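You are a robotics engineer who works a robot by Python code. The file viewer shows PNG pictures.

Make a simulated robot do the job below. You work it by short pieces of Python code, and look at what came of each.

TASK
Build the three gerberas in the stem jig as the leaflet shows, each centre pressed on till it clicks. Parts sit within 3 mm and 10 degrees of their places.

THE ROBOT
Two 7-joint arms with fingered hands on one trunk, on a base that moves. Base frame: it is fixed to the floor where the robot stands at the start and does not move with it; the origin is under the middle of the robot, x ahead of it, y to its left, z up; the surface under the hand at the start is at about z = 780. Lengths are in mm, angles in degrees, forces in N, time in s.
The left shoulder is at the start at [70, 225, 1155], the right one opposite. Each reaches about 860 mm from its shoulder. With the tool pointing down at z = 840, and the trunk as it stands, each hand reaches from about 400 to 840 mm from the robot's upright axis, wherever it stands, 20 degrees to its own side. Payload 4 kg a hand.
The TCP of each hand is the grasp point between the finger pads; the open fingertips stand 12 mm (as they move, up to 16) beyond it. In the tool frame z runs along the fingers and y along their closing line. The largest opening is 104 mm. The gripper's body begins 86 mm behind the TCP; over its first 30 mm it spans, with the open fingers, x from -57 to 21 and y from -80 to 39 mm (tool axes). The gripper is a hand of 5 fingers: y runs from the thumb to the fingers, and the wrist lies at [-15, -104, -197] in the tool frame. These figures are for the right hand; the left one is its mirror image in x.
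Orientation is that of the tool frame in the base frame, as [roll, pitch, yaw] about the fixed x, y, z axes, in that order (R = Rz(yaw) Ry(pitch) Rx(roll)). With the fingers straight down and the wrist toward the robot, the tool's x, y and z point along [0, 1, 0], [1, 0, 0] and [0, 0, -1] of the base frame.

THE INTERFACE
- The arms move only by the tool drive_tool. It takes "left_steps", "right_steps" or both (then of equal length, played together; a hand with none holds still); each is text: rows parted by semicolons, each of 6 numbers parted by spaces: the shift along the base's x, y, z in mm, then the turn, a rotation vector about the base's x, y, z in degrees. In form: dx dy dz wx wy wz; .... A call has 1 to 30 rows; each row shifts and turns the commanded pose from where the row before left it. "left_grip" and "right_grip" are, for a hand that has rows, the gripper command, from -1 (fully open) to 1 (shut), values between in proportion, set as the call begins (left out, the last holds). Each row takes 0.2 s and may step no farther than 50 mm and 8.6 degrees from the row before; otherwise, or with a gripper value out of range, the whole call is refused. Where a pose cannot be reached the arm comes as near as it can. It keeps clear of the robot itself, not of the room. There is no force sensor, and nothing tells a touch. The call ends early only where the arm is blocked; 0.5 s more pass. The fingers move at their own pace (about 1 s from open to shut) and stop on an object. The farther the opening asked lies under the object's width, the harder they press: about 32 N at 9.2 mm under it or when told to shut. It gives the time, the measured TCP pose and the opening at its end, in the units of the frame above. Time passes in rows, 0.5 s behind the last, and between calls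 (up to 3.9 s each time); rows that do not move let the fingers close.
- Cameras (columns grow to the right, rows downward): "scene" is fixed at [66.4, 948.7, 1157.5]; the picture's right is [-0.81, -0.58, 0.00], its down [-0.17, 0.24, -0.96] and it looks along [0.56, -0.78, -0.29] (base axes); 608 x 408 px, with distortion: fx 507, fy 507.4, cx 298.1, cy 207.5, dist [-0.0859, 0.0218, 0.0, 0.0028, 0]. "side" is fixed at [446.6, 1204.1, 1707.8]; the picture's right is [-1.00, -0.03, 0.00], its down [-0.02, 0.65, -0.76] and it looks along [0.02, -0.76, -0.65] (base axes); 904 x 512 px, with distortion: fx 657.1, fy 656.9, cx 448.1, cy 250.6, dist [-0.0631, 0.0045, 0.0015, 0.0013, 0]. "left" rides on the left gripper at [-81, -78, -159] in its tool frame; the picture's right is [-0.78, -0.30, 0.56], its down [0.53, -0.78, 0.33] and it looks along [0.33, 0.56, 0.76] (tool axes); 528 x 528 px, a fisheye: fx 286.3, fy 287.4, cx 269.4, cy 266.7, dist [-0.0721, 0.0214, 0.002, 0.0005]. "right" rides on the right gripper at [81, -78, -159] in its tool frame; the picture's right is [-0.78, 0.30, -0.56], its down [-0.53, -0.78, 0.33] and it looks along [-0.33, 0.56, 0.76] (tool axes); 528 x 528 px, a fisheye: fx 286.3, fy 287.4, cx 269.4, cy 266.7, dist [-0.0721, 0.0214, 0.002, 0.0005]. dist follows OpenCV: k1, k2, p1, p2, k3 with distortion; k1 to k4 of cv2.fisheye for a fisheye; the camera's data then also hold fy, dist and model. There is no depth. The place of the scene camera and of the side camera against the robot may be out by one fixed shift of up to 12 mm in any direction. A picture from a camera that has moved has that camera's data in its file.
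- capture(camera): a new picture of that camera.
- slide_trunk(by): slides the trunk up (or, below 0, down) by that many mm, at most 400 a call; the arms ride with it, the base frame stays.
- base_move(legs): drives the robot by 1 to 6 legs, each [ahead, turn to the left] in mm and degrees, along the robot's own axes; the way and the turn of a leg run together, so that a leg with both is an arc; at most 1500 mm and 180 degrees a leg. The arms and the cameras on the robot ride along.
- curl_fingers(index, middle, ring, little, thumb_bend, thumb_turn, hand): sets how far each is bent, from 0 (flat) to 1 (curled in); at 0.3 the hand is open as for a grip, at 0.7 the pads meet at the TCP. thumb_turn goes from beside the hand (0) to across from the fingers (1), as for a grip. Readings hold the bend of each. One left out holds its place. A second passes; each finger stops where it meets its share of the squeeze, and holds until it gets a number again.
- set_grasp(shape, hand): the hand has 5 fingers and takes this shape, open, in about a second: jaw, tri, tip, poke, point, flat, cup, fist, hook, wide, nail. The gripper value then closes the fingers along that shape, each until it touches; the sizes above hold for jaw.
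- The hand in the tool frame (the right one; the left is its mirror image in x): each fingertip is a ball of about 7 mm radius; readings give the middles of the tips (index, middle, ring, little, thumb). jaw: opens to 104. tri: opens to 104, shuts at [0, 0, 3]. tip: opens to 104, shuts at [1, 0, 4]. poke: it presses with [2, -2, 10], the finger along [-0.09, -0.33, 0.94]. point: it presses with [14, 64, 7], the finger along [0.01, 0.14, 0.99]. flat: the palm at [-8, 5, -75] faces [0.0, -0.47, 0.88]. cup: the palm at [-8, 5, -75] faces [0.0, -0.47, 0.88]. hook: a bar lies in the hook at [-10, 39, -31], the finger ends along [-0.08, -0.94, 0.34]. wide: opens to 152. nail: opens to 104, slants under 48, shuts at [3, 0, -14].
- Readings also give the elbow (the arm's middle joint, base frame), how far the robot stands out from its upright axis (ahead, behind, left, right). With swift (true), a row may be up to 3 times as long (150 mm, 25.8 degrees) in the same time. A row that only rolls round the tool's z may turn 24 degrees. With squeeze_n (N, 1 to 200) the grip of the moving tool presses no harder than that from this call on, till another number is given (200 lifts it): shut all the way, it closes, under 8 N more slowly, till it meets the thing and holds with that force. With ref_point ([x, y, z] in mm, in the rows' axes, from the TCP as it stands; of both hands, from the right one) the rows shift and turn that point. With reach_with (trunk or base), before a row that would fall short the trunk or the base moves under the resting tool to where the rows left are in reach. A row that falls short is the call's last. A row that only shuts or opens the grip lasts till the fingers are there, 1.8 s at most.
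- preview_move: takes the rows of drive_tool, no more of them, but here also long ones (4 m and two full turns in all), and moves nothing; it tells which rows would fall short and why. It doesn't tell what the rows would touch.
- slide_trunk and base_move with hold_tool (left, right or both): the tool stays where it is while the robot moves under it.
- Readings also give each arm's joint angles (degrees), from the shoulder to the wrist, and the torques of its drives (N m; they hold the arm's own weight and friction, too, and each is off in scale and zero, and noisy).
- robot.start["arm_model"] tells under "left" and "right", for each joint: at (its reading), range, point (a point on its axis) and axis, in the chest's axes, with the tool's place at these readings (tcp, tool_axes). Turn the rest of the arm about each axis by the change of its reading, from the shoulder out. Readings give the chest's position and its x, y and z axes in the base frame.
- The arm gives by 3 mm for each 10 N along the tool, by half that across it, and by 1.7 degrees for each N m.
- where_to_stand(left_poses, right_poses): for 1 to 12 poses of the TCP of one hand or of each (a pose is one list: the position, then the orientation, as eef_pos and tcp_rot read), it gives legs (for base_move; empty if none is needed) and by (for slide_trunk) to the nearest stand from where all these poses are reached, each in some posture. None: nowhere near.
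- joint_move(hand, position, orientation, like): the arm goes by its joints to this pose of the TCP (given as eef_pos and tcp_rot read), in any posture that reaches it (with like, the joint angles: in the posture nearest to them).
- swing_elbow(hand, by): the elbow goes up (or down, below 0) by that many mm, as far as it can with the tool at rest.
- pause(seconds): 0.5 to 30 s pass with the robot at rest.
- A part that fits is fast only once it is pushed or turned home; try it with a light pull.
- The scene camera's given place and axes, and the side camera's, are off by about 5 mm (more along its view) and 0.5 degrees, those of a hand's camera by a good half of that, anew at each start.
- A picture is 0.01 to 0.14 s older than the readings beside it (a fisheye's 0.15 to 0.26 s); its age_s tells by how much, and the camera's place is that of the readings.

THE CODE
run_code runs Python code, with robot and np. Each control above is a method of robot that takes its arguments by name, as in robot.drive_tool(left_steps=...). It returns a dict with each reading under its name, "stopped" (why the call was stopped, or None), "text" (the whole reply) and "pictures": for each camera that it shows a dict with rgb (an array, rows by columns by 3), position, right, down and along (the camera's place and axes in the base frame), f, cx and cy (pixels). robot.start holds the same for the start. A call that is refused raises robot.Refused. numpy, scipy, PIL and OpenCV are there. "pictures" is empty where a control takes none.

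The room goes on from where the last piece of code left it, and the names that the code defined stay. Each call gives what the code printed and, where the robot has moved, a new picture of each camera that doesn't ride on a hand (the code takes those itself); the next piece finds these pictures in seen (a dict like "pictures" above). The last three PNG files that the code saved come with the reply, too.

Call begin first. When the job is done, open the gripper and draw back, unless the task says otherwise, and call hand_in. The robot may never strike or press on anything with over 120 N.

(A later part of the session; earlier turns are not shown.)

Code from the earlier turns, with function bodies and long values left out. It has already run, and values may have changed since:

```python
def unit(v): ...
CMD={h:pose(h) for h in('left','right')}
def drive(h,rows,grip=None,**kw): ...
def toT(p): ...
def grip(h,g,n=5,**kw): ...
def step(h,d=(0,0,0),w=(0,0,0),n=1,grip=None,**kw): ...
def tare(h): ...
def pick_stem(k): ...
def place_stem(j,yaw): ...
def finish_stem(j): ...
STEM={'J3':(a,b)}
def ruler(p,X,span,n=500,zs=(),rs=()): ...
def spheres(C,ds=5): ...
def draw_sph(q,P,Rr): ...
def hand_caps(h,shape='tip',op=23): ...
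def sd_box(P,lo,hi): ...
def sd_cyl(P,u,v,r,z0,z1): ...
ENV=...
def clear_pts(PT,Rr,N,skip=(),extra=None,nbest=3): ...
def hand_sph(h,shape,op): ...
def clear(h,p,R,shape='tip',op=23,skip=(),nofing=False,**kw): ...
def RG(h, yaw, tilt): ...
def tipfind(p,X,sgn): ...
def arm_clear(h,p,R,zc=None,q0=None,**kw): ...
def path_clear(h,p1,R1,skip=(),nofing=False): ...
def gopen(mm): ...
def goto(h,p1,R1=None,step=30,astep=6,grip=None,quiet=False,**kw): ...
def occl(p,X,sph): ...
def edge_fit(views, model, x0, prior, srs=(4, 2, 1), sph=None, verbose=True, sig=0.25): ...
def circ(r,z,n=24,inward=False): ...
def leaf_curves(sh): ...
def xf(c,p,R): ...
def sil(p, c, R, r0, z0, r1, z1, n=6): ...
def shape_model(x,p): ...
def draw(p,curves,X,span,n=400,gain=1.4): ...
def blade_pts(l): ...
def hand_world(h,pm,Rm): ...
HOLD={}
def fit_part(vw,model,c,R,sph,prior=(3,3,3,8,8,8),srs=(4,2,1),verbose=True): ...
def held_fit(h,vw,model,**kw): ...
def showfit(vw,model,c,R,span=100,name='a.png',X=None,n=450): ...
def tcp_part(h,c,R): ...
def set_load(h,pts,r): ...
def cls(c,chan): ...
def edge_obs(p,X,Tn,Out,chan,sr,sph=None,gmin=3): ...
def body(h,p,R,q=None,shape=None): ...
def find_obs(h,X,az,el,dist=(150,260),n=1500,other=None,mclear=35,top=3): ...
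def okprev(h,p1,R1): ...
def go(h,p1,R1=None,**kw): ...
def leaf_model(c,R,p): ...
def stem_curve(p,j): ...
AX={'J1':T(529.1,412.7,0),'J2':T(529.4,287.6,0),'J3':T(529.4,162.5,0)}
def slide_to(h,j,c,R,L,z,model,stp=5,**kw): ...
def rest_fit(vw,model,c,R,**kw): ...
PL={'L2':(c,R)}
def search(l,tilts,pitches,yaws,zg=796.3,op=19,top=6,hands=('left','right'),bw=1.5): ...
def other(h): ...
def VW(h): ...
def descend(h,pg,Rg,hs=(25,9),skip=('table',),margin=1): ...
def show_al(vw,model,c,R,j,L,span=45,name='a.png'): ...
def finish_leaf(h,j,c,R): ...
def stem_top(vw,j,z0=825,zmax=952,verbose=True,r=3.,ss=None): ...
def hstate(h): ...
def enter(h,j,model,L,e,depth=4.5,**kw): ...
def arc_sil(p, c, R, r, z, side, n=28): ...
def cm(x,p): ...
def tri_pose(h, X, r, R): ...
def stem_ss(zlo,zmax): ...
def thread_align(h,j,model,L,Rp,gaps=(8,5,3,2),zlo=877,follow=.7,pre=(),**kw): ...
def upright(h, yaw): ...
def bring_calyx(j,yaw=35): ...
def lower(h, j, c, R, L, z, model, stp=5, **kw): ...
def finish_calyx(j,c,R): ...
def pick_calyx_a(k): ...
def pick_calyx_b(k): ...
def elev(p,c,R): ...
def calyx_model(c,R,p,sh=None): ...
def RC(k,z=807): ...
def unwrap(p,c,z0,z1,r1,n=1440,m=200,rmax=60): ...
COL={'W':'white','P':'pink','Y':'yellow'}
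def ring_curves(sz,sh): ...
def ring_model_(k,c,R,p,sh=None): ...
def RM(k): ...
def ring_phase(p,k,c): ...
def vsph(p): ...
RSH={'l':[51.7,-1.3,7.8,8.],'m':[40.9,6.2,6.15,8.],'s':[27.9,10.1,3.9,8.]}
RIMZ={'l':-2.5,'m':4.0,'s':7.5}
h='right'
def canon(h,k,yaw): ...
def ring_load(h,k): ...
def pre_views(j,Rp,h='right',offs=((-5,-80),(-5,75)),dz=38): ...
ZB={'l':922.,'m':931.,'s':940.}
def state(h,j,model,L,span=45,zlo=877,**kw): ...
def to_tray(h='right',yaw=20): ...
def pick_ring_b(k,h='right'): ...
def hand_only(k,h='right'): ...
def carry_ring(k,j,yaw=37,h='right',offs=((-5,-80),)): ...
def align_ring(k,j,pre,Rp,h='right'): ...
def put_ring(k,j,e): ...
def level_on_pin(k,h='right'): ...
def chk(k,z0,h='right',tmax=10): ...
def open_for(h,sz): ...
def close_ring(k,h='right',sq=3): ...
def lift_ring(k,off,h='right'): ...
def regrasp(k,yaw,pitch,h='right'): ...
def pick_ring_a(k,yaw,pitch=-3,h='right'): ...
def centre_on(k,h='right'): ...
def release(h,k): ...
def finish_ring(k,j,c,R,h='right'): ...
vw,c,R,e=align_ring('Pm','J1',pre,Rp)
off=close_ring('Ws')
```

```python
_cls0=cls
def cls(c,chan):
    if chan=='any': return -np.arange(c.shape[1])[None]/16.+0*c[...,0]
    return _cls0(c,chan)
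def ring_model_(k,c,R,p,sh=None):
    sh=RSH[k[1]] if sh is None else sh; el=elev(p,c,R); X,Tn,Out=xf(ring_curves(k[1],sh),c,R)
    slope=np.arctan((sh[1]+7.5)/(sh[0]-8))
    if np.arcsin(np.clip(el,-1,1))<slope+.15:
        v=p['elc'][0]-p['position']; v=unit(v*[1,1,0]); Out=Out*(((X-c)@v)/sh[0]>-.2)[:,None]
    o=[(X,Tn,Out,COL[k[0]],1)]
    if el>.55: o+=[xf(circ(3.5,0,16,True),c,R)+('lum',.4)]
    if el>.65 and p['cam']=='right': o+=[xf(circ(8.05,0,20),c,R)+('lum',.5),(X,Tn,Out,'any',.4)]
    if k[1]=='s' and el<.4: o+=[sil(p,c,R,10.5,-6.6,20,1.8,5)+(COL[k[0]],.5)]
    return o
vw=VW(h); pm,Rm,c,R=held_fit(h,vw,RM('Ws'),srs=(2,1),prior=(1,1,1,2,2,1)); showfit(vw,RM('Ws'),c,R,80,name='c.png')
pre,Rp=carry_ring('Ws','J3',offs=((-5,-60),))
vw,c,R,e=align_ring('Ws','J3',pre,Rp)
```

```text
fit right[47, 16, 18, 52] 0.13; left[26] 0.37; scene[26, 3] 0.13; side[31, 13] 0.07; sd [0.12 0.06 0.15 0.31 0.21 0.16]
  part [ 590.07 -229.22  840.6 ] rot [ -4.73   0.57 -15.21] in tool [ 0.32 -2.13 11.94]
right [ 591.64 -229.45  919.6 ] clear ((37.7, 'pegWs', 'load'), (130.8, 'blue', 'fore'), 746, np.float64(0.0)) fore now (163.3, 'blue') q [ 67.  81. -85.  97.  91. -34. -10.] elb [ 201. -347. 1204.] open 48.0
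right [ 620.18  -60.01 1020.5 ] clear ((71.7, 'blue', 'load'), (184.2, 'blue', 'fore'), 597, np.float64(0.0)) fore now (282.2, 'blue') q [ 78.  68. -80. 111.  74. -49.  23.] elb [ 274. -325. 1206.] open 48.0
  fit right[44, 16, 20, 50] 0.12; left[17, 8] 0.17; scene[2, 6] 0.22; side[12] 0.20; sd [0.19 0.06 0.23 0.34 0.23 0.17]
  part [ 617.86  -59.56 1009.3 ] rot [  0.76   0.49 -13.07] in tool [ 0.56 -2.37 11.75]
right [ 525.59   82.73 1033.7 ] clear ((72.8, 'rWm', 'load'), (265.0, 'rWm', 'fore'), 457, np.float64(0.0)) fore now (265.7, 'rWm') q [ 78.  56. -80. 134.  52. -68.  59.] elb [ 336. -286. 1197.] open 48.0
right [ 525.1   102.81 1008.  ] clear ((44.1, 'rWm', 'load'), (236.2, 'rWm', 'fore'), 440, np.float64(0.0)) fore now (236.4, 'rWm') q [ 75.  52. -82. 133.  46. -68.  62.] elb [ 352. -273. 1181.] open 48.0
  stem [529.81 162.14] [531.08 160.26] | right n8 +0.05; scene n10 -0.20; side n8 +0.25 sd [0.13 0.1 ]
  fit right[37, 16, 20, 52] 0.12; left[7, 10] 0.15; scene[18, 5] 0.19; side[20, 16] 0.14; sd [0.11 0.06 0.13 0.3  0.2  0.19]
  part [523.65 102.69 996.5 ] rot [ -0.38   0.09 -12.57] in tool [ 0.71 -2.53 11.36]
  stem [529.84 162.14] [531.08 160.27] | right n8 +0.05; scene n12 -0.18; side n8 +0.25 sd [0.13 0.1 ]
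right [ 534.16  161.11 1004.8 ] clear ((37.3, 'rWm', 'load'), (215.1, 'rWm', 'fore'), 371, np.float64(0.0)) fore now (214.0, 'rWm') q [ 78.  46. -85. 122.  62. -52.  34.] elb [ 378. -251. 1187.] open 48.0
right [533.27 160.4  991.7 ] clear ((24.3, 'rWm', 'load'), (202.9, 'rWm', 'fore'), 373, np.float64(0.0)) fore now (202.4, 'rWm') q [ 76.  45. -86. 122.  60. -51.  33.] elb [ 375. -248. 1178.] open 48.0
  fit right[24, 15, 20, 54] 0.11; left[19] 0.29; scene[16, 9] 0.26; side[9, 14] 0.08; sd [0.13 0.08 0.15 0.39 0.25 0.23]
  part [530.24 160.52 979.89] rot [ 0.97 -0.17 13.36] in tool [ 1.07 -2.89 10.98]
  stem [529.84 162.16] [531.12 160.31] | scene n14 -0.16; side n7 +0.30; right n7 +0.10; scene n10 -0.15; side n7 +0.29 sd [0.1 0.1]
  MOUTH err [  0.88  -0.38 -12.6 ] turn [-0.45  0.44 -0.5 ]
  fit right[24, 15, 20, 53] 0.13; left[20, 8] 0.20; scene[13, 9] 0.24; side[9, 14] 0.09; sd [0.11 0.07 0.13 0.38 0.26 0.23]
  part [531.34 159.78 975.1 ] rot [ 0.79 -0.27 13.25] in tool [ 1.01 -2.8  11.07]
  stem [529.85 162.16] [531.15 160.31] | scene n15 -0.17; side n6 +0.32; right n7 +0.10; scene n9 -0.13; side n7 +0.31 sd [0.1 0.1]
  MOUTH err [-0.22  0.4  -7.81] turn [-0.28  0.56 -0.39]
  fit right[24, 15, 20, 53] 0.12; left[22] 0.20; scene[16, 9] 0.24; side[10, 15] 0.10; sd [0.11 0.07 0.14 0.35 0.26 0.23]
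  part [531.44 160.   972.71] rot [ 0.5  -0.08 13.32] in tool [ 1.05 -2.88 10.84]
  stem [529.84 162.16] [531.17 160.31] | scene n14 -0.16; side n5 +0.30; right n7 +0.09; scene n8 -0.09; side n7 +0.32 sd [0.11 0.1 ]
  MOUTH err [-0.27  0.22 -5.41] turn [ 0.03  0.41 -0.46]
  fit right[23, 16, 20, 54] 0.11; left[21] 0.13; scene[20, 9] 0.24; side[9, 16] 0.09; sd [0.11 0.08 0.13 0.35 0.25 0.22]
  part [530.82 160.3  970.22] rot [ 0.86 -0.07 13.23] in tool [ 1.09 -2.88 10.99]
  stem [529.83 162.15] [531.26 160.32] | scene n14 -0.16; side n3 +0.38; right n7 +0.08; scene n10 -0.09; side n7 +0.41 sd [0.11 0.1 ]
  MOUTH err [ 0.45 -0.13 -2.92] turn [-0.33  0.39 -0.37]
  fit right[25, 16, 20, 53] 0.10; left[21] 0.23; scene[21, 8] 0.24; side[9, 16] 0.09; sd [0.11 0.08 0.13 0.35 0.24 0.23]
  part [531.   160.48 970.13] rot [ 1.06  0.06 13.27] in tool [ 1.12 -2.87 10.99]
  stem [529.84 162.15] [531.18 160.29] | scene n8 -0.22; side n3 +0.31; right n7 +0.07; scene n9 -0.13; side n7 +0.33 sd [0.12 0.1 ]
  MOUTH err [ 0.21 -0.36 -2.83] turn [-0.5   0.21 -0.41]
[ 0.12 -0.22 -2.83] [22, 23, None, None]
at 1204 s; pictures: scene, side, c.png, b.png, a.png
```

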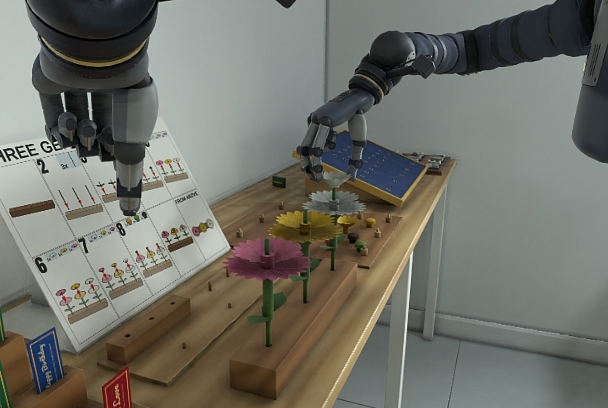

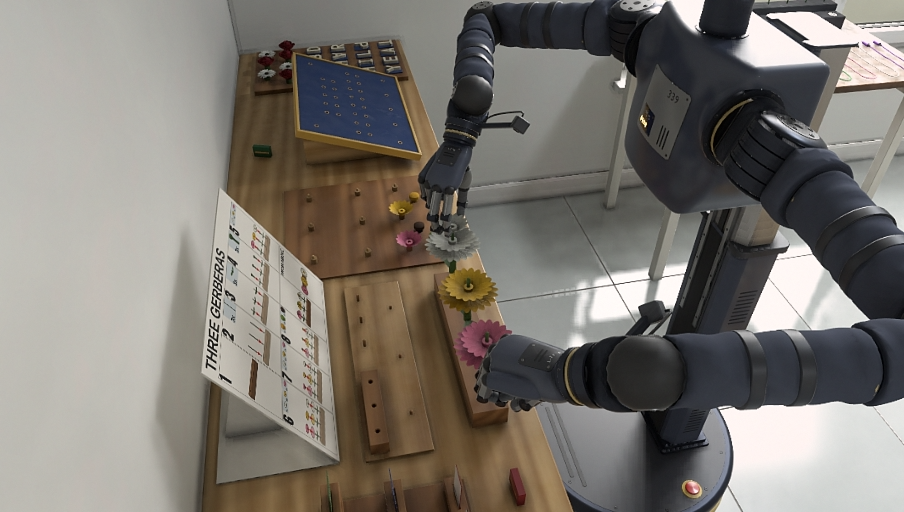

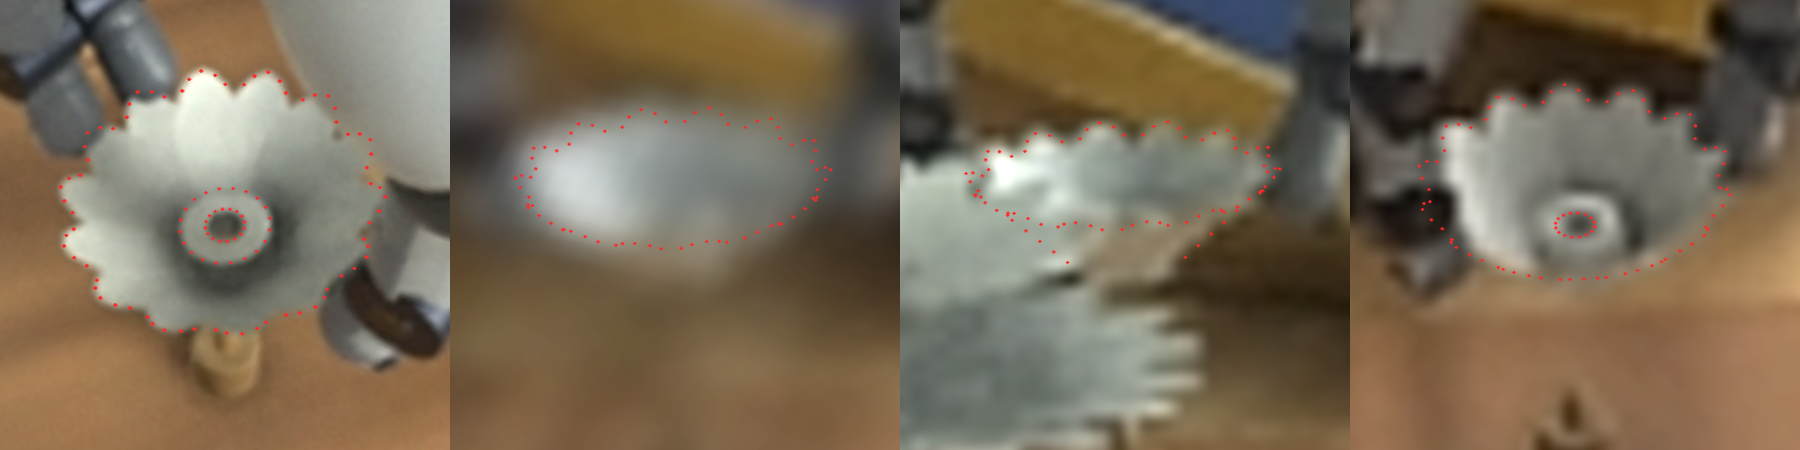

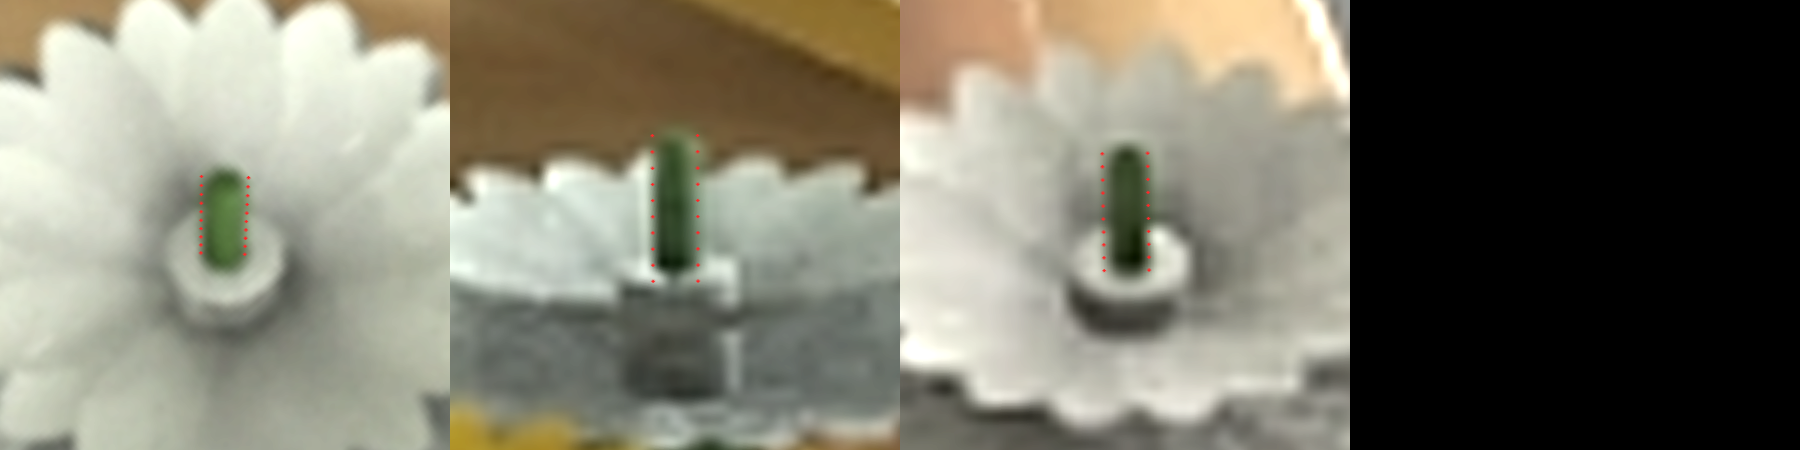

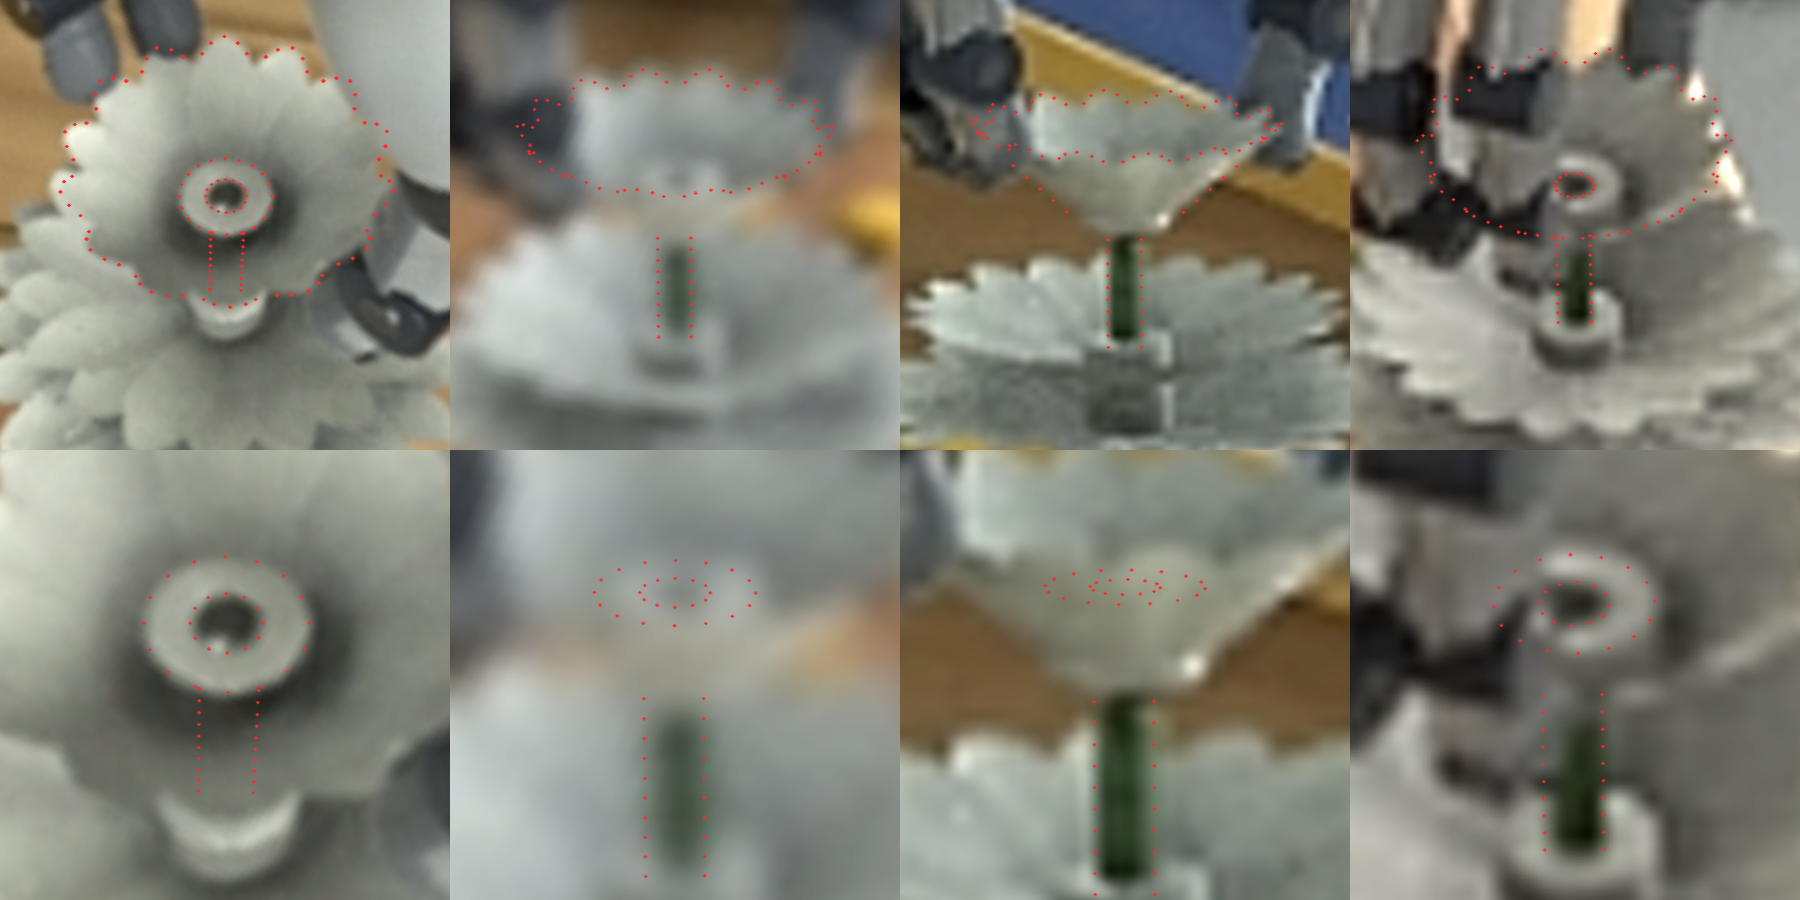

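```python
def finish_ring(k,j,c,R,h='right'):
    zb=ZB[k[1]]; kw=dict(zlo=926,srs=(2.5,1.2),prior=(1,1,2,3,3,1),span=70)
    for z in (zb+9,zb+3.5,zb+.1): vw,c,R=lower(h,j,c,R,9,z,RM(k),stp=3,**kw)
    release(h,k); vw=VW(h); c,R=rest_fit(vw,RM(k),c,R,srs=(3,1.5,1),prior=(3,3,3,3,3,3))
    step(h,(0,0,14),n=4); go(h,CMD[h][0]+[0,0,60],margin=3,step=15)
    STEM[j]=(AX[j]+[0,0,820],AX[j]+[0,0,958])
    vw=VW(h); c,R=rest_fit(vw,RM(k),c,R,srs=(3,1.5,1),prior=(3,3,3,3,3,3)); stem_top(vw,j,ss=stem_ss(zb+10,957)); showfit(vw,RM(k),c,R,110,name='b.png'); PL[k]=(c,R)
    u,v,_=toT(AX[j]); ENV['r'+k]=('c',u,v,RSH[k[1]][0]+.5,zb,zb+9.5+max(0,RSH[k[1]][1]))
put_ring('Ws','J3',e)
```

```text
fit right[21, 16, 20, 53] 0.12; left[22] 0.32; scene[22, 7] 0.20; side[11, 13] 0.09; sd [0.12 0.08 0.14 0.42 0.28 0.24]
  part [531.32 160.4  963.18] rot [ 1.67 -0.34 13.59] in tool [ 1.01 -2.83 11.23]
  mouth [531.35 160.67 954.18] force [ 0.11 -0.03 -0.18]
slip 0.27
clear ((23.7, 'rWm', np.str_('thb1')), (180.8, 'rWm', 'fore'), 374, np.float64(0.0))
  fit right[22, 16, 20, 52] 0.13; left[20] 0.23; scene[24, 4] 0.16; side[11, 12] 0.12; sd [0.1  0.06 0.12 0.29 0.24 0.19]
  part [530.28 162.26 957.2 ] rot [-1.79  0.26 12.95] in tool [ 0.91 -2.67 11.34]
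  mouth [530.27 161.98 948.21] force [ 0.32  1.38 -0.71]
clear ((19.7, 'rWm', np.str_('thb1')), (177.6, 'rWm', 'fore'), 374, np.float64(0.0))
  fit right[21, 14, 17, 53] 0.11; left[21] 0.25; scene[22, 5] 0.15; side[12, 12] 0.18; sd [0.11 0.07 0.14 0.32 0.27 0.21]
  part [528.46 162.3  952.28] rot [-0.26  0.12 12.74] in tool [ 0.84 -2.61 11.33]
  mouth [528.45 162.25 943.28] force [-0.74 -2.15  1.37]
clear ((15.2, 'rWm', np.str_('thb1')), (172.8, 'rWm', 'fore'), 376, np.float64(0.0))
  fit right[22, 15, 15, 51] 0.09; left[24] 0.28; scene[24, 5] 0.15; side[13, 12] 0.19; sd [0.11 0.07 0.13 0.29 0.25 0.19]
  part [528.94 162.79 948.74] rot [-0.44 -0.15 12.72] in tool [ 0.77 -2.56 11.35]
  stem [529.38 162.51] [528.54 162.36] | right n4 -0.01; scene n10 -0.07; side n4 +0.11 sd [0.23 0.15]
  mouth [528.97 162.72 939.74] force [ 1.66  2.73 -1.5 ]
right open 65.2 bend [0.45, 0.45, 0.95, 0.96, 0.44, 1.0] tips [[8.9, 38.4, 4.1], [-9.3, 38.8, 4.0], [-24.3, -7.2, -55.6], [-35.9, -7.6, -62.3], [-0.3, -41.1, 3.2]]
right open 65.2 bend [0.45, 0.45, 0.95, 0.96, 0.44, 1.0] tips [[8.9, 38.4, 4.1], [-9.3, 38.8, 4.0], [-24.3, -7.2, -55.6], [-35.9, -7.6, -62.3], [-0.3, -41.1, 3.2]]
  fit right[28, 16, 16, 55] 0.09; left[32] 0.28; scene[28, 5] 0.10; side[12, 13] 0.12; sd [0.1  0.05 0.11 0.24 0.27 0.16]
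  rest [526.59 159.62 949.33] rot [ 2.62 -3.36 12.02]
right [ 531.09  163.3  1034.3 ] clear ((25.4, 'rWm', 'thb2'), (219.6, 'rWm', 'fore'), 361, np.float64(0.0)) fore now (242.6, 'rWm') q [ 82.  45. -83. 123.  67. -55.  33.] elb [ 383. -243. 1200.] open 65.2
  fit right[12, 13, 16, 66] 0.06; left[36] 0.20; scene[34, 1] 0.18; side[29, 13] 0.16; sd [0.1  0.07 0.15 0.37 0.31 0.19]
  rest [527.19 159.58 948.33] rot [ 0.67 -1.51 12.56]
  stem [529.19 161.93] [526.72 159.01] | right n4 +0.03; scene n10 -0.07; side n4 +0.11 sd [0.19 0.15]
at 1218 s; pictures: scene, side, a.png, b.png
```

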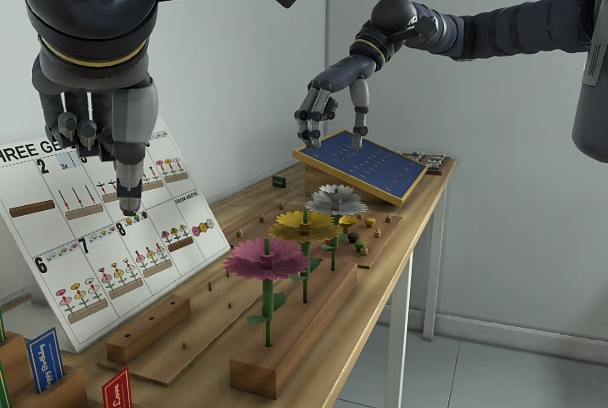

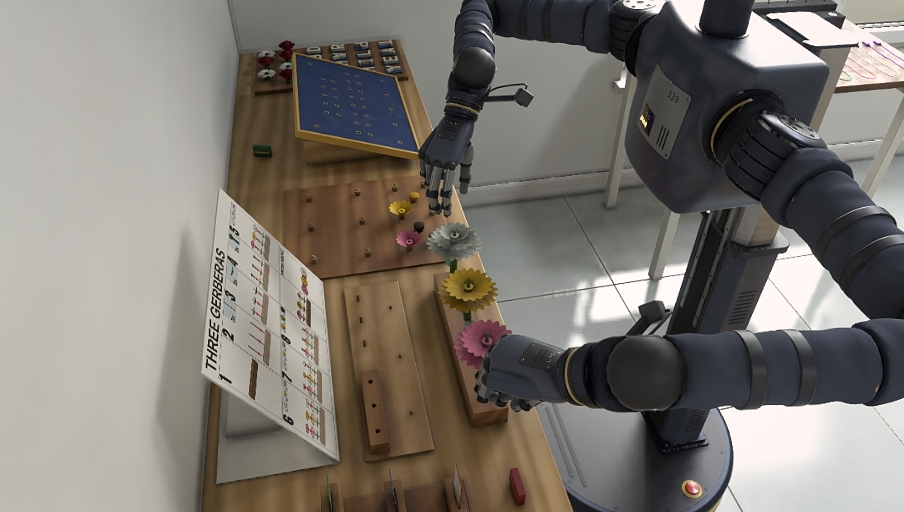

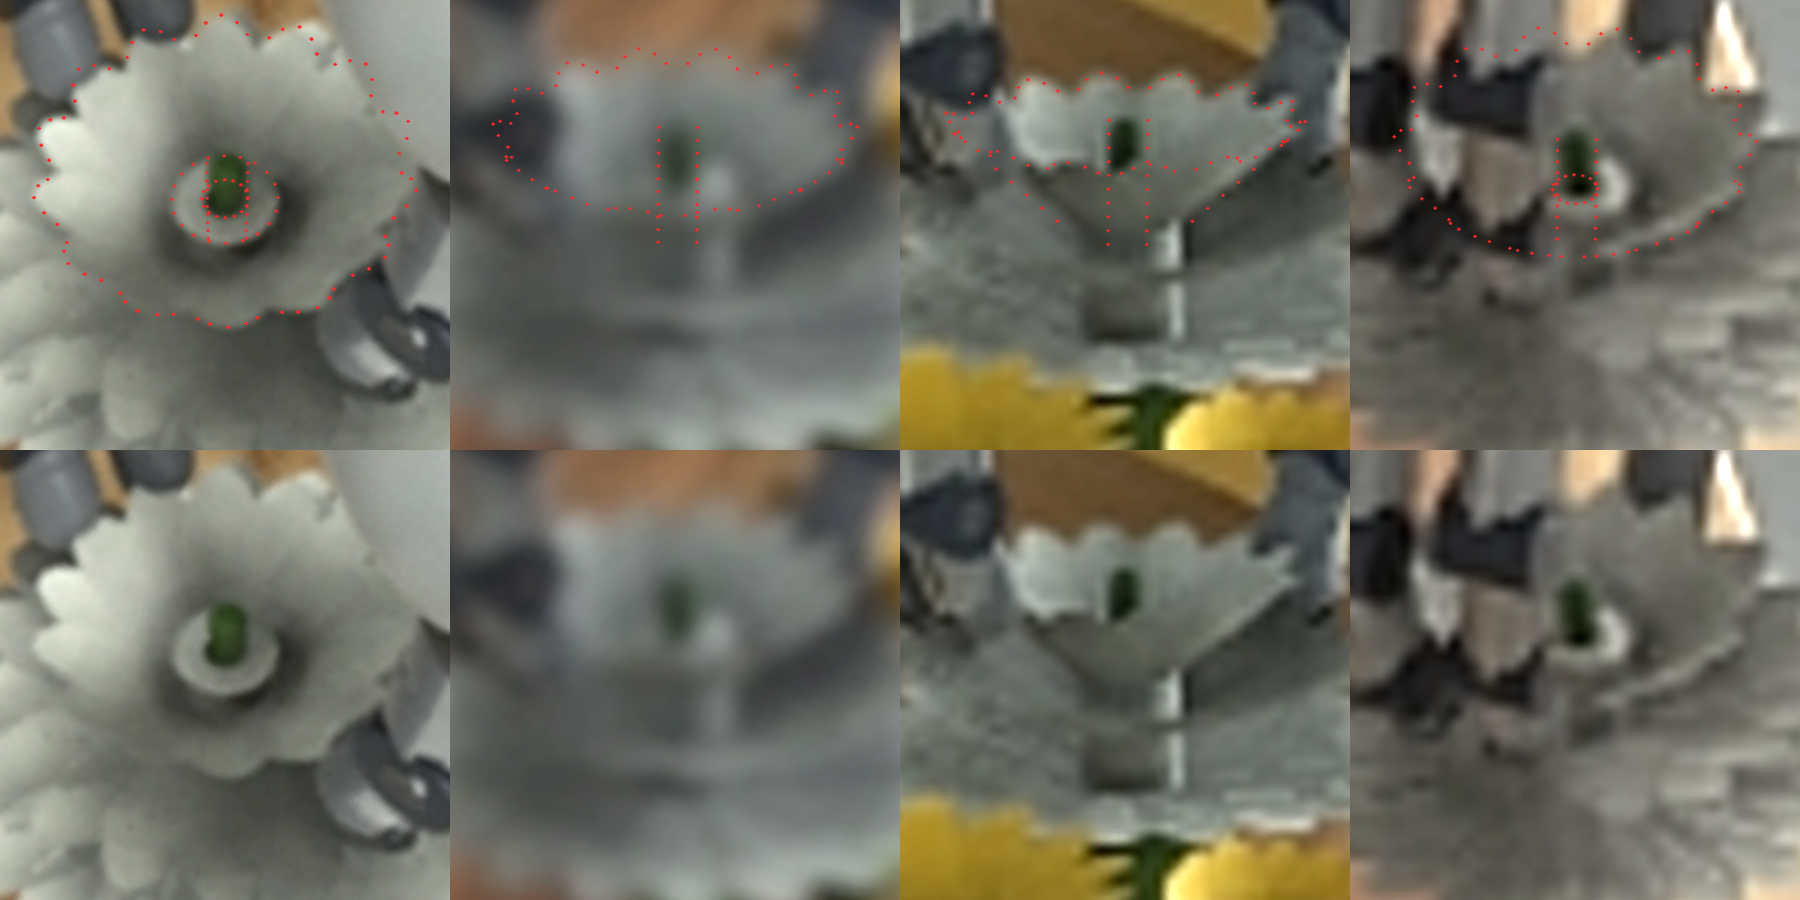

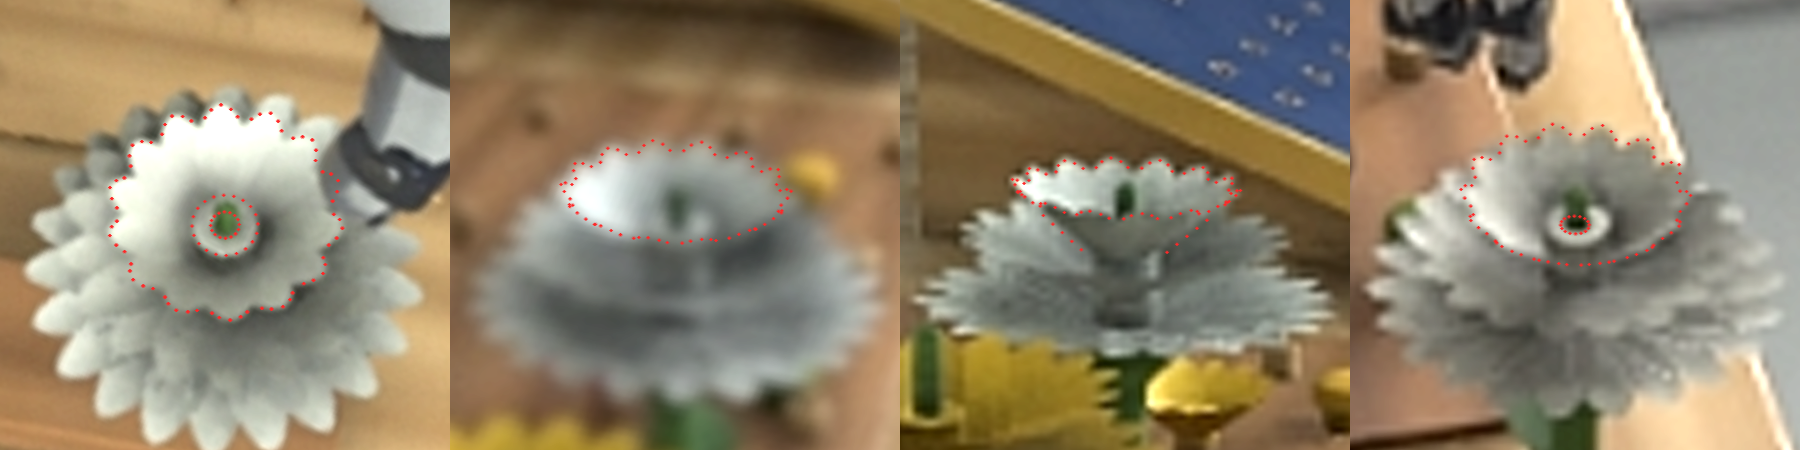

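```python
def finish_ring(k,j,c,R,h='right'):
    zb=ZB[k[1]]; kw=dict(zlo=926,srs=(2.5,1.2),prior=(1,1,2,3,3,1),span=70)
    for z in (zb+9,zb+2.2): vw,c,R=lower(h,j,c,R,9,z,RM(k),stp=3,**kw)
    drive(h,[np.zeros(6)]*3,None,squeeze_n=1); grip(h,gopen(61),n=5,squeeze_n=2)
    vw=VW(h); c,R=rest_fit(vw,RM(k),c-[0,0,2.2],R,srs=(3,1.5,1),prior=(3,3,3,3,3,3))
    step(h,(0,0,14),n=5); grip(h,gopen(64),n=2,squeeze_n=8); go(h,CMD[h][0]+[0,0,60],margin=3,step=15)
    STEM[j]=(AX[j]+[0,0,820],AX[j]+[0,0,958])
    vw=VW(h); c,R=rest_fit(vw,RM(k),c,R,srs=(3,1.5,1),prior=(3,3,3,3,3,3)); stem_top(vw,j,ss=stem_ss(zb+10,957)); showfit(vw,RM(k),c,R,110,name='b.png'); PL[k]=(c,R)
    u,v,_=toT(AX[j]); ENV['r'+k]=('c',u,v,RSH[k[1]][0]+.5,zb,zb+9.5+max(0,RSH[k[1]][1]))
RIMZ['s']=9.2
to_tray(yaw=30); pick_ring_a('Ys',32,pitch=-2); off=close_ring('Ys')
```

```text
right [ 531.96  163.5  1039.1 ] clear ((67.5, 'rWs', 'thb2'), (240.7, 'rWs', 'fore'), 361, np.float64(0.0)) fore now (239.4, 'rWs') q [ 82.  45. -83. 123.  68. -56.  33.] elb [ 385. -245. 1198.] open 65.2
right [ 679.41  -60.97 1028.5 ] clear ((67.6, 'rWs', 'thb2'), (246.6, 'rWs', 'fore'), 389, np.float64(0.0)) fore now (281.0, 'blue') q [ 82.  57. -81.  94.  82. -56.   7.] elb [ 331. -290. 1212.] open 64.4
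right [ 588.5  -117.37  929.  ] clear ((101.5, 'Ys', 'thb2'), (206.1, 'blue', 'fore'), 604, np.float64(0.0)) fore now (205.3, 'blue') q [ 67.  74. -84. 107.  78. -38.   2.] elb [ 240. -338. 1194.] open 64.4
right open 64.4 bend [0.45, 0.45, 0.95, 0.96, 0.45, 0.99] tips [[8.9, 38.4, 4.1], [-9.3, 38.8, 4.0], [-24.3, -7.2, -55.6], [-35.9, -7.6, -62.3], [-0.2, -39.6, 3.1]]
right [ 590.93 -117.96  869.7 ] clear ((42.2, 'Ys', 'thb2'), (157.5, 'blue', 'fore'), 657, np.float64(0.0)) fore now (157.5, 'blue') q [ 65.  71. -90. 102.  75. -30.   2.] elb [ 250. -328. 1181.] open 64.4
right [ 589.91 -117.92  840.6 ] clear ((31.2, 'cY', 'thb2'), (135.8, 'blue', 'fore'), 663, np.float64(0.0)) fore now (135.7, 'blue') q [ 62.  68. -91.  99.  73. -26.   2.] elb [ 260. -324. 1171.] open 64.4
  servo [-0.09 -0.78  0.26] [ 0.   -0.13  0.11] 28
  servo [ 0.27  0.55 -0.82] [ 0.01 -0.13 -0.38] 28
at grasp, off [-0.   -0.21 -0.1 ] force [ 2.38  1.38 -2.9 ]
  centre err [ 0.7   0.58 -0.24] 25
  centre err [ 0.65  0.65 -0.25] 25
  centre err [ 0.14 -0.63  0.75] 25
ring in tool [-0.62 -1.25 12.24] [[8.9, 38.4, 4.1], [-9.3, 38.8, 4.0], [-24.3, -7.2, -55.6], [-35.9, -7.6, -62.3], [-0.2, -39.6, 3.1]]
right open 46.7 bend [0.53, 0.53, 0.99, 0.99, 0.5, 1.0] tips [[8.2, 29.2, 4.3], [-8.7, 29.2, 4.1], [-25.1, -5.5, -60.0], [-37.1, -7.3, -66.0], [-1.5, -32.5, 3.1]]
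  fit right[41, 16, 20, 53] 0.11; left[0] 0.00; scene[12, 7] 0.38; side[20, 12] 0.13; sd [0.19 0.06 0.23 0.36 0.25 0.17]
  part [ 590.05 -116.99  809.09] rot [  0.4   -5.04 -11.11] in tool [-0.32 -0.72  9.59]
off pin [0.55 0.32] tilt 5.050039500650765 axis [ 2.87 -2.37]
at 1235 s; pictures: scene, side, a.png
```

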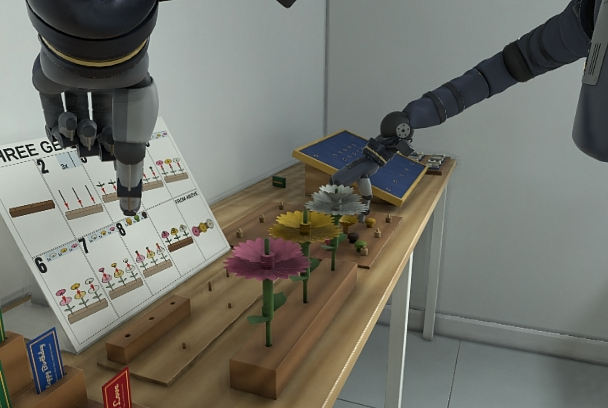

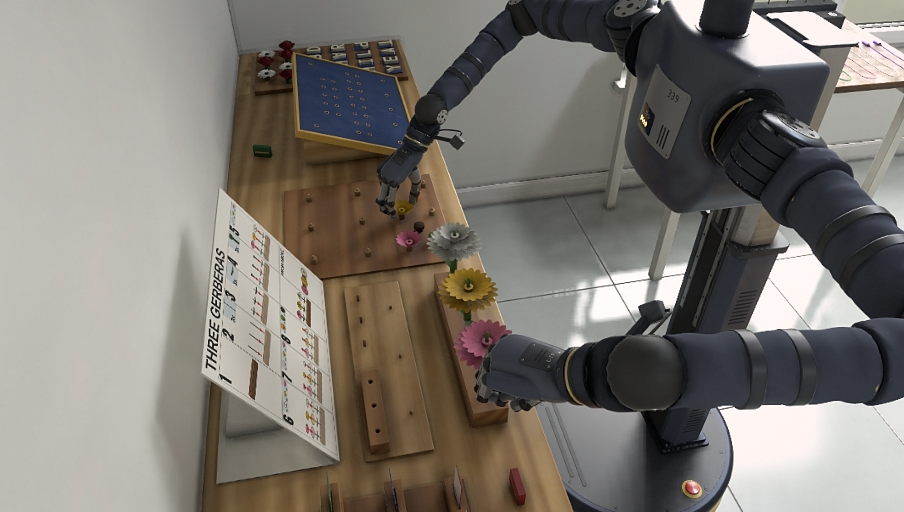

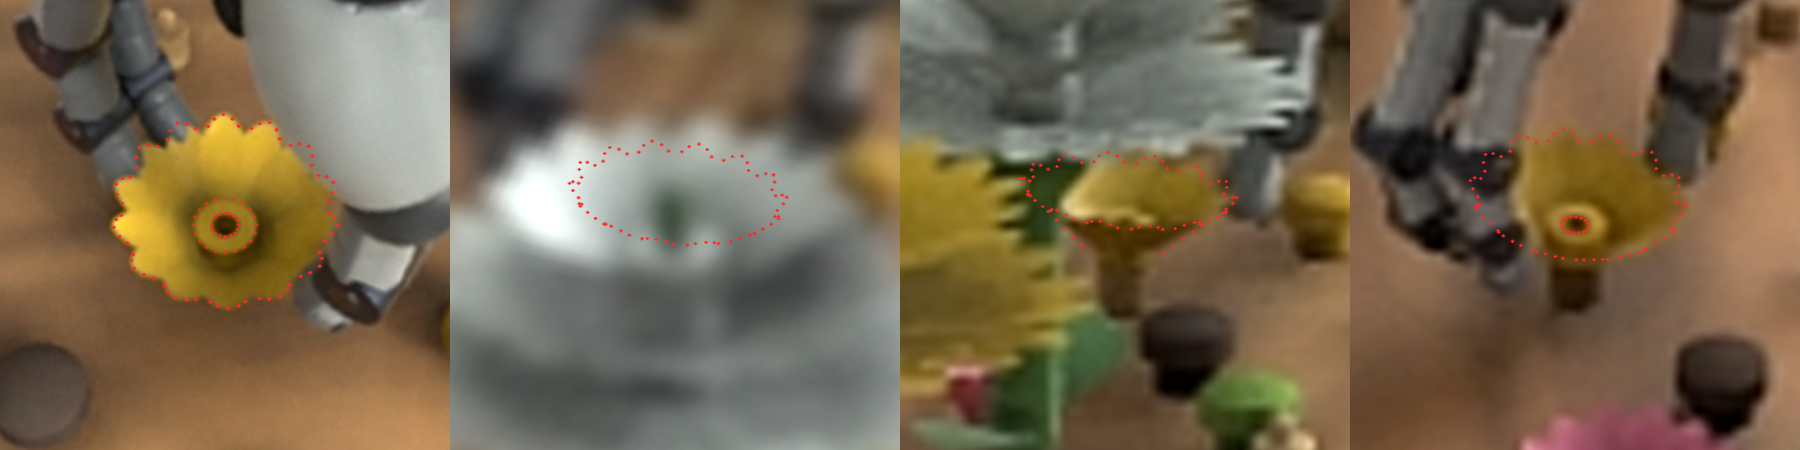

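```python
k='Ys'; open_for(h,'s'); RIMZ['s']=9.4
regrasp(k,32,-3); print(HOLD[h][0]); off=close_ring(k)
```

```text
right open 61.6 bend [0.46, 0.46, 0.95, 0.96, 0.47, 0.99] tips [[8.5, 37.7, 4.1], [-8.7, 39.3, 4.1], [-24.7, -7.0, -55.1], [-35.8, -7.5, -62.3], [0.0, -40.3, 2.8]]
  fit right[61, 16, 19, 66] 0.10; left[0] 0.00; scene[17, 7] 0.40; side[24, 7] 0.15; sd [0.14 0.05 0.18 0.25 0.2  0.14]
  rest [ 589.85 -117.12  806.27] rot [ 0.48 -0.1  -8.4 ]
  centre err [ 0.85  0.62 -0.9 ] 25
  centre err [-0.16  0.36  0.32] 25
[ 0.41 -1.15 12.87]
right open 48.9 bend [0.51, 0.51, 0.99, 0.99, 0.51, 1.0] tips [[8.3, 30.6, 3.4], [-9.3, 31.2, 4.0], [-25.2, -5.4, -61.3], [-37.2, -7.1, -66.2], [0.3, -33.1, 3.0]]
  fit right[46, 16, 20, 54] 0.10; left[0] 0.00; scene[13, 7] 0.35; side[23, 7] 0.20; sd [0.16 0.05 0.19 0.28 0.21 0.16]
  part [ 589.63 -117.24  806.69] rot [ 0.72  0.84 -6.9 ] in tool [ 0.56 -1.44 12.75]
off pin [-0.48  0.15] tilt 1.102559593167669 axis [-1.15  3.14]
at 1244 s; pictures: scene, side, a.png
```

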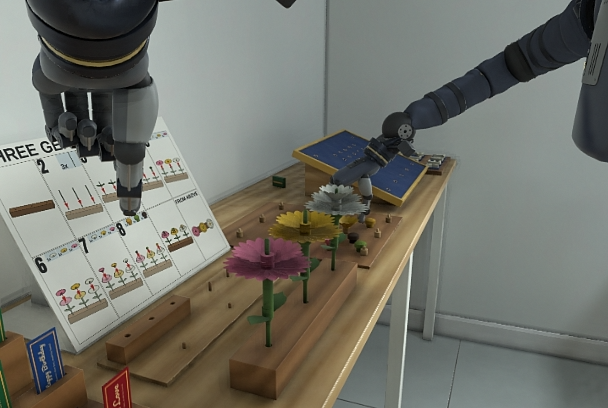

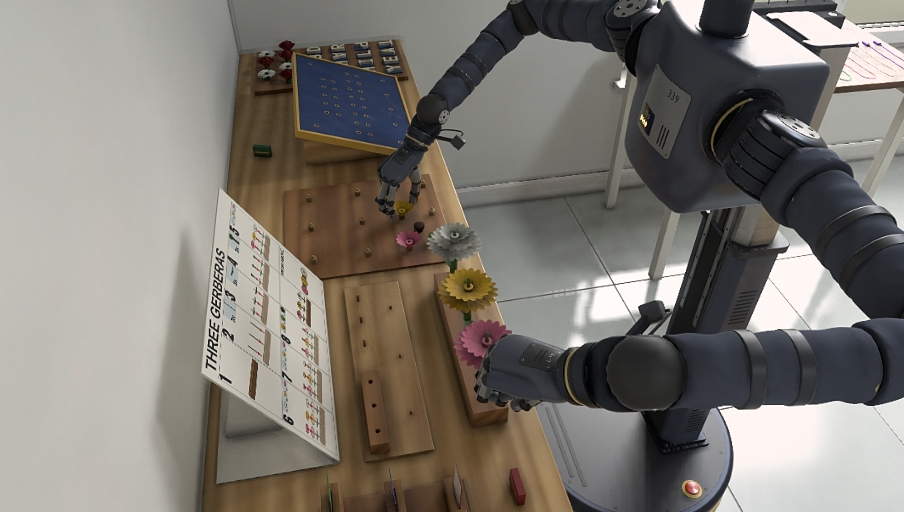

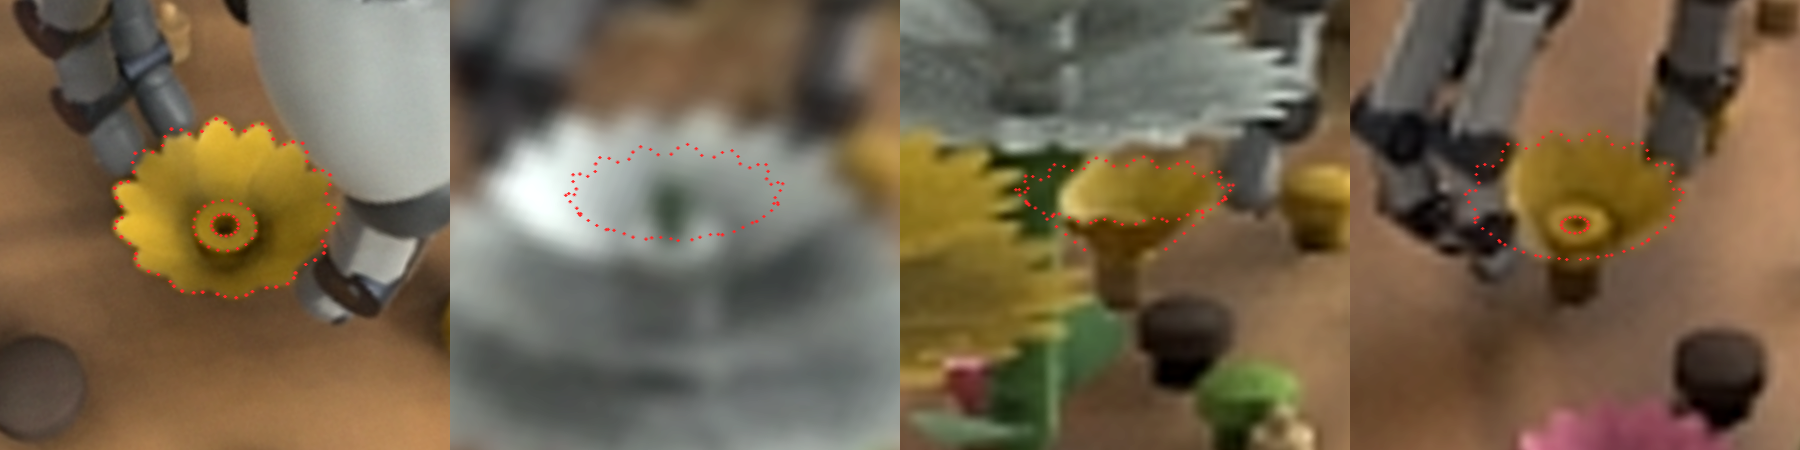

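```python
lift_ring('Ys',off)
pre,Rp=carry_ring('Ys','J2',yaw=33,offs=((-5,-60),))
vw,c,R,e=align_ring('Ys','J2',pre,Rp)
```

```text
fit right[46, 16, 18, 55] 0.11; left[0] 0.00; scene[13, 7] 0.36; side[23, 10] 0.14; sd [0.16 0.06 0.2  0.29 0.22 0.15]
  part [ 590.19 -117.12  810.44] rot [ 0.85  0.58 -7.15] in tool [ 0.83 -1.46 12.96]
   axis in tool (deg) [-1.1  2.9]
  fit right[48, 16, 18, 53] 0.10; left[0] 0.00; scene[2, 7] 0.40; side[21, 8] 0.13; sd [0.18 0.05 0.23 0.3  0.21 0.15]
  part [ 589.27 -117.65  817.05] rot [ 0.14  1.03 -7.75] in tool [ 1.01 -1.48 12.72]
   axis in tool (deg) [-0.8  3.6]
  fit right[48, 16, 18, 55] 0.12; left[0] 0.00; scene[1, 7] 0.44; side[22, 8] 0.14; sd [0.19 0.06 0.23 0.3  0.22 0.15]
  part [ 589.3  -117.55  816.9 ] rot [ 0.26  0.93 -7.68] in tool [ 0.95 -1.39 12.89]
   axis in tool (deg) [-0.8  3.5]
  fit right[47, 15, 18, 55] 0.12; left[14] 0.16; scene[0, 0] 0.00; side[24, 13] 0.21; sd [0.19 0.06 0.23 0.3  0.23 0.18]
  part [ 589.75 -117.12  841.81] rot [ 0.53  1.01 -7.44] in tool [ 1.   -1.47 12.87]
   axis in tool (deg) [-1.1  3.4]
[[9.0, 31.0, 4.7], [-9.7, 32.2, 3.8], [-25.2, -5.4, -61.3], [-37.2, -7.1, -66.2], [-0.2, -33.1, 3.7]]
right [ 590.06 -118.57  919.9 ] clear ((37.8, 'pegYs', 'load'), (168.8, 'blue', 'fore'), 657, np.float64(0.0)) fore now (194.7, 'blue') q [ 70.  74. -88. 106.  78. -35.   1.] elb [ 242. -337. 1197.] open 49.0
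right [ 618.83  -60.92 1020.  ] clear ((102.0, 'pegYs', 'load'), (228.9, 'blue', 'fore'), 586, np.float64(0.0)) fore now (286.0, 'blue') q [ 79.  67. -81. 111.  70. -53.  22.] elb [ 281. -321. 1210.] open 49.1
  fit right[47, 16, 20, 51] 0.11; left[1, 0] 1.15; scene[11, 9] 0.24; side[10] 0.33; sd [0.18 0.06 0.21 0.29 0.24 0.16]
  part [ 618.16  -60.28 1007.01] rot [ -1.63  -1.24 -13.  ] in tool [ 0.34 -1.78 12.92]
right [ 527.07  210.47 1034.7 ] clear ((48.4, 'rWs', 'load'), (230.8, 'rWs', 'fore'), 327, np.float64(0.0)) fore now (230.7, 'rWs') q [ 82.  29. -84. 124.  49. -80.  69.] elb [ 436. -169. 1195.] open 48.9
right [ 526.62  227.76 1008.5 ] clear ((37.7, 'rWs', 'load'), (206.6, 'rWs', 'fore'), 311, np.float64(0.0)) fore now (207.2, 'rWs') q [ 80.  26. -86. 122.  45. -78.  71.] elb [ 441. -154. 1180.] open 48.9
  stem [529.63 287.48] [530.48 286.86] | right n6 +0.07; scene n17 -0.04; side n5 +0.69 sd [0.13 0.11]
  fit right[47, 12, 20, 51] 0.13; left[19] 0.15; scene[8, 10] 0.28; side[20, 16] 0.12; sd [0.12 0.06 0.16 0.34 0.21 0.17]
  part [525.47 227.86 996.02] rot [  0.12  -0.05 -12.72] in tool [ 0.58 -1.52 13.1 ]
  stem [529.63 287.48] [530.48 286.86] | right n6 +0.08; scene n17 -0.04; side n5 +0.69 sd [0.13 0.11]
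right [ 530.55  285.24 1003.9 ] clear ((37.3, 'rYm', 'load'), (195.2, 'rWs', 'fore'), 252, np.float64(0.0)) fore now (194.4, 'rWs') q [ 80.  15. -87. 113.  44. -80.  73.] elb [ 458.  -93. 1175.] open 48.9
right [531.48 286.97 993.7 ] clear ((24.3, 'rYm', 'load'), (184.5, 'rWs', 'fore'), 254, np.float64(0.0)) fore now (184.7, 'rWs') q [ 79.  15. -88. 113.  42. -80.  74.] elb [ 460.  -89. 1169.] open 48.9
  fit right[35, 13, 20, 51] 0.12; left[6] 0.75; scene[18, 9] 0.31; side[22, 16] 0.17; sd [0.11 0.06 0.14 0.34 0.27 0.17]
  part [530.41 287.11 980.81] rot [  0.06  -0.5  -12.92] in tool [ 0.74 -1.57 12.87]
  stem [529.61 287.48] [530.51 286.93] | scene n17 -0.02; side n4 +0.44; right n5 +0.14; scene n17 -0.05; side n5 +0.71 sd [0.1  0.11]
  MOUTH err [  0.02  -0.18 -13.51] turn [0.16 0.77 0.07]
  fit right[35, 15, 20, 51] 0.13; left[10] 0.25; scene[17, 7] 0.36; side[22, 16] 0.16; sd [0.12 0.06 0.14 0.34 0.26 0.18]
  part [530.95 287.5  975.66] rot [  0.09  -0.39 -13.3 ] in tool [ 0.68 -1.39 13.03]
  stem [529.62 287.48] [530.6  286.89] | scene n17 -0.04; side n3 +0.04; right n5 +0.09; scene n17 -0.02; side n5 +0.82 sd [0.1  0.11]
  MOUTH err [-0.4  -0.62 -8.36] turn [0.13 0.68 0.44]
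  fit right[36, 14, 20, 51] 0.15; left[17] 0.16; scene[18, 9] 0.47; side[21, 16] 0.14; sd [0.13 0.06 0.17 0.34 0.29 0.19]
  part [530.94 287.36 972.23] rot [  0.04  -0.09 -13.12] in tool [ 0.73 -1.54 12.98]
  stem [529.62 287.48] [530.56 286.92] | scene n17 -0.02; side n2 +1.01; right n5 +0.12; scene n17 -0.04; side n5 +0.77 sd [0.11 0.11]
  MOUTH err [-0.39 -0.45 -4.93] turn [0.14 0.37 0.26]
  fit right[37, 13, 20, 51] 0.13; left[16] 0.12; scene[19, 8] 0.49; side[24, 16] 0.18; sd [0.12 0.06 0.15 0.37 0.29 0.2 ]
  part [531.17 286.11 970.21] rot [  0.24  -0.48 -13.38] in tool [ 0.7  -1.44 13.14]
  stem [529.61 287.47] [530.56 286.86] | left n2 +0.87; scene n17 -0.02; right n5 +0.08; scene n17 -0.05; side n5 +0.76 sd [0.1 0.1]
  MOUTH err [-0.69  0.73 -2.91] turn [-0.01  0.78  0.52]
  fit right[36, 14, 20, 51] 0.14; left[13] 0.41; scene[18, 8] 0.38; side[20, 16] 0.18; sd [0.13 0.07 0.17 0.4  0.29 0.23]
  part [530.32 286.43 969.  ] rot [  0.33  -0.61 -13.16] in tool [ 0.65 -1.33 13.3 ]
  stem [529.63 287.47] [530.62 286.88] | left n1 +0.59; scene n16 -0.02; right n5 +0.07; scene n17 -0.01; side n5 +0.84 sd [0.11 0.1 ]
  MOUTH err [ 0.2   0.41 -1.7 ] turn [-0.08  0.93  0.31]
[ 0.12  0.24 -1.7 ] [23, 23, None, None]
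at 1271 s; pictures: scene, side, b.png, a.png
```

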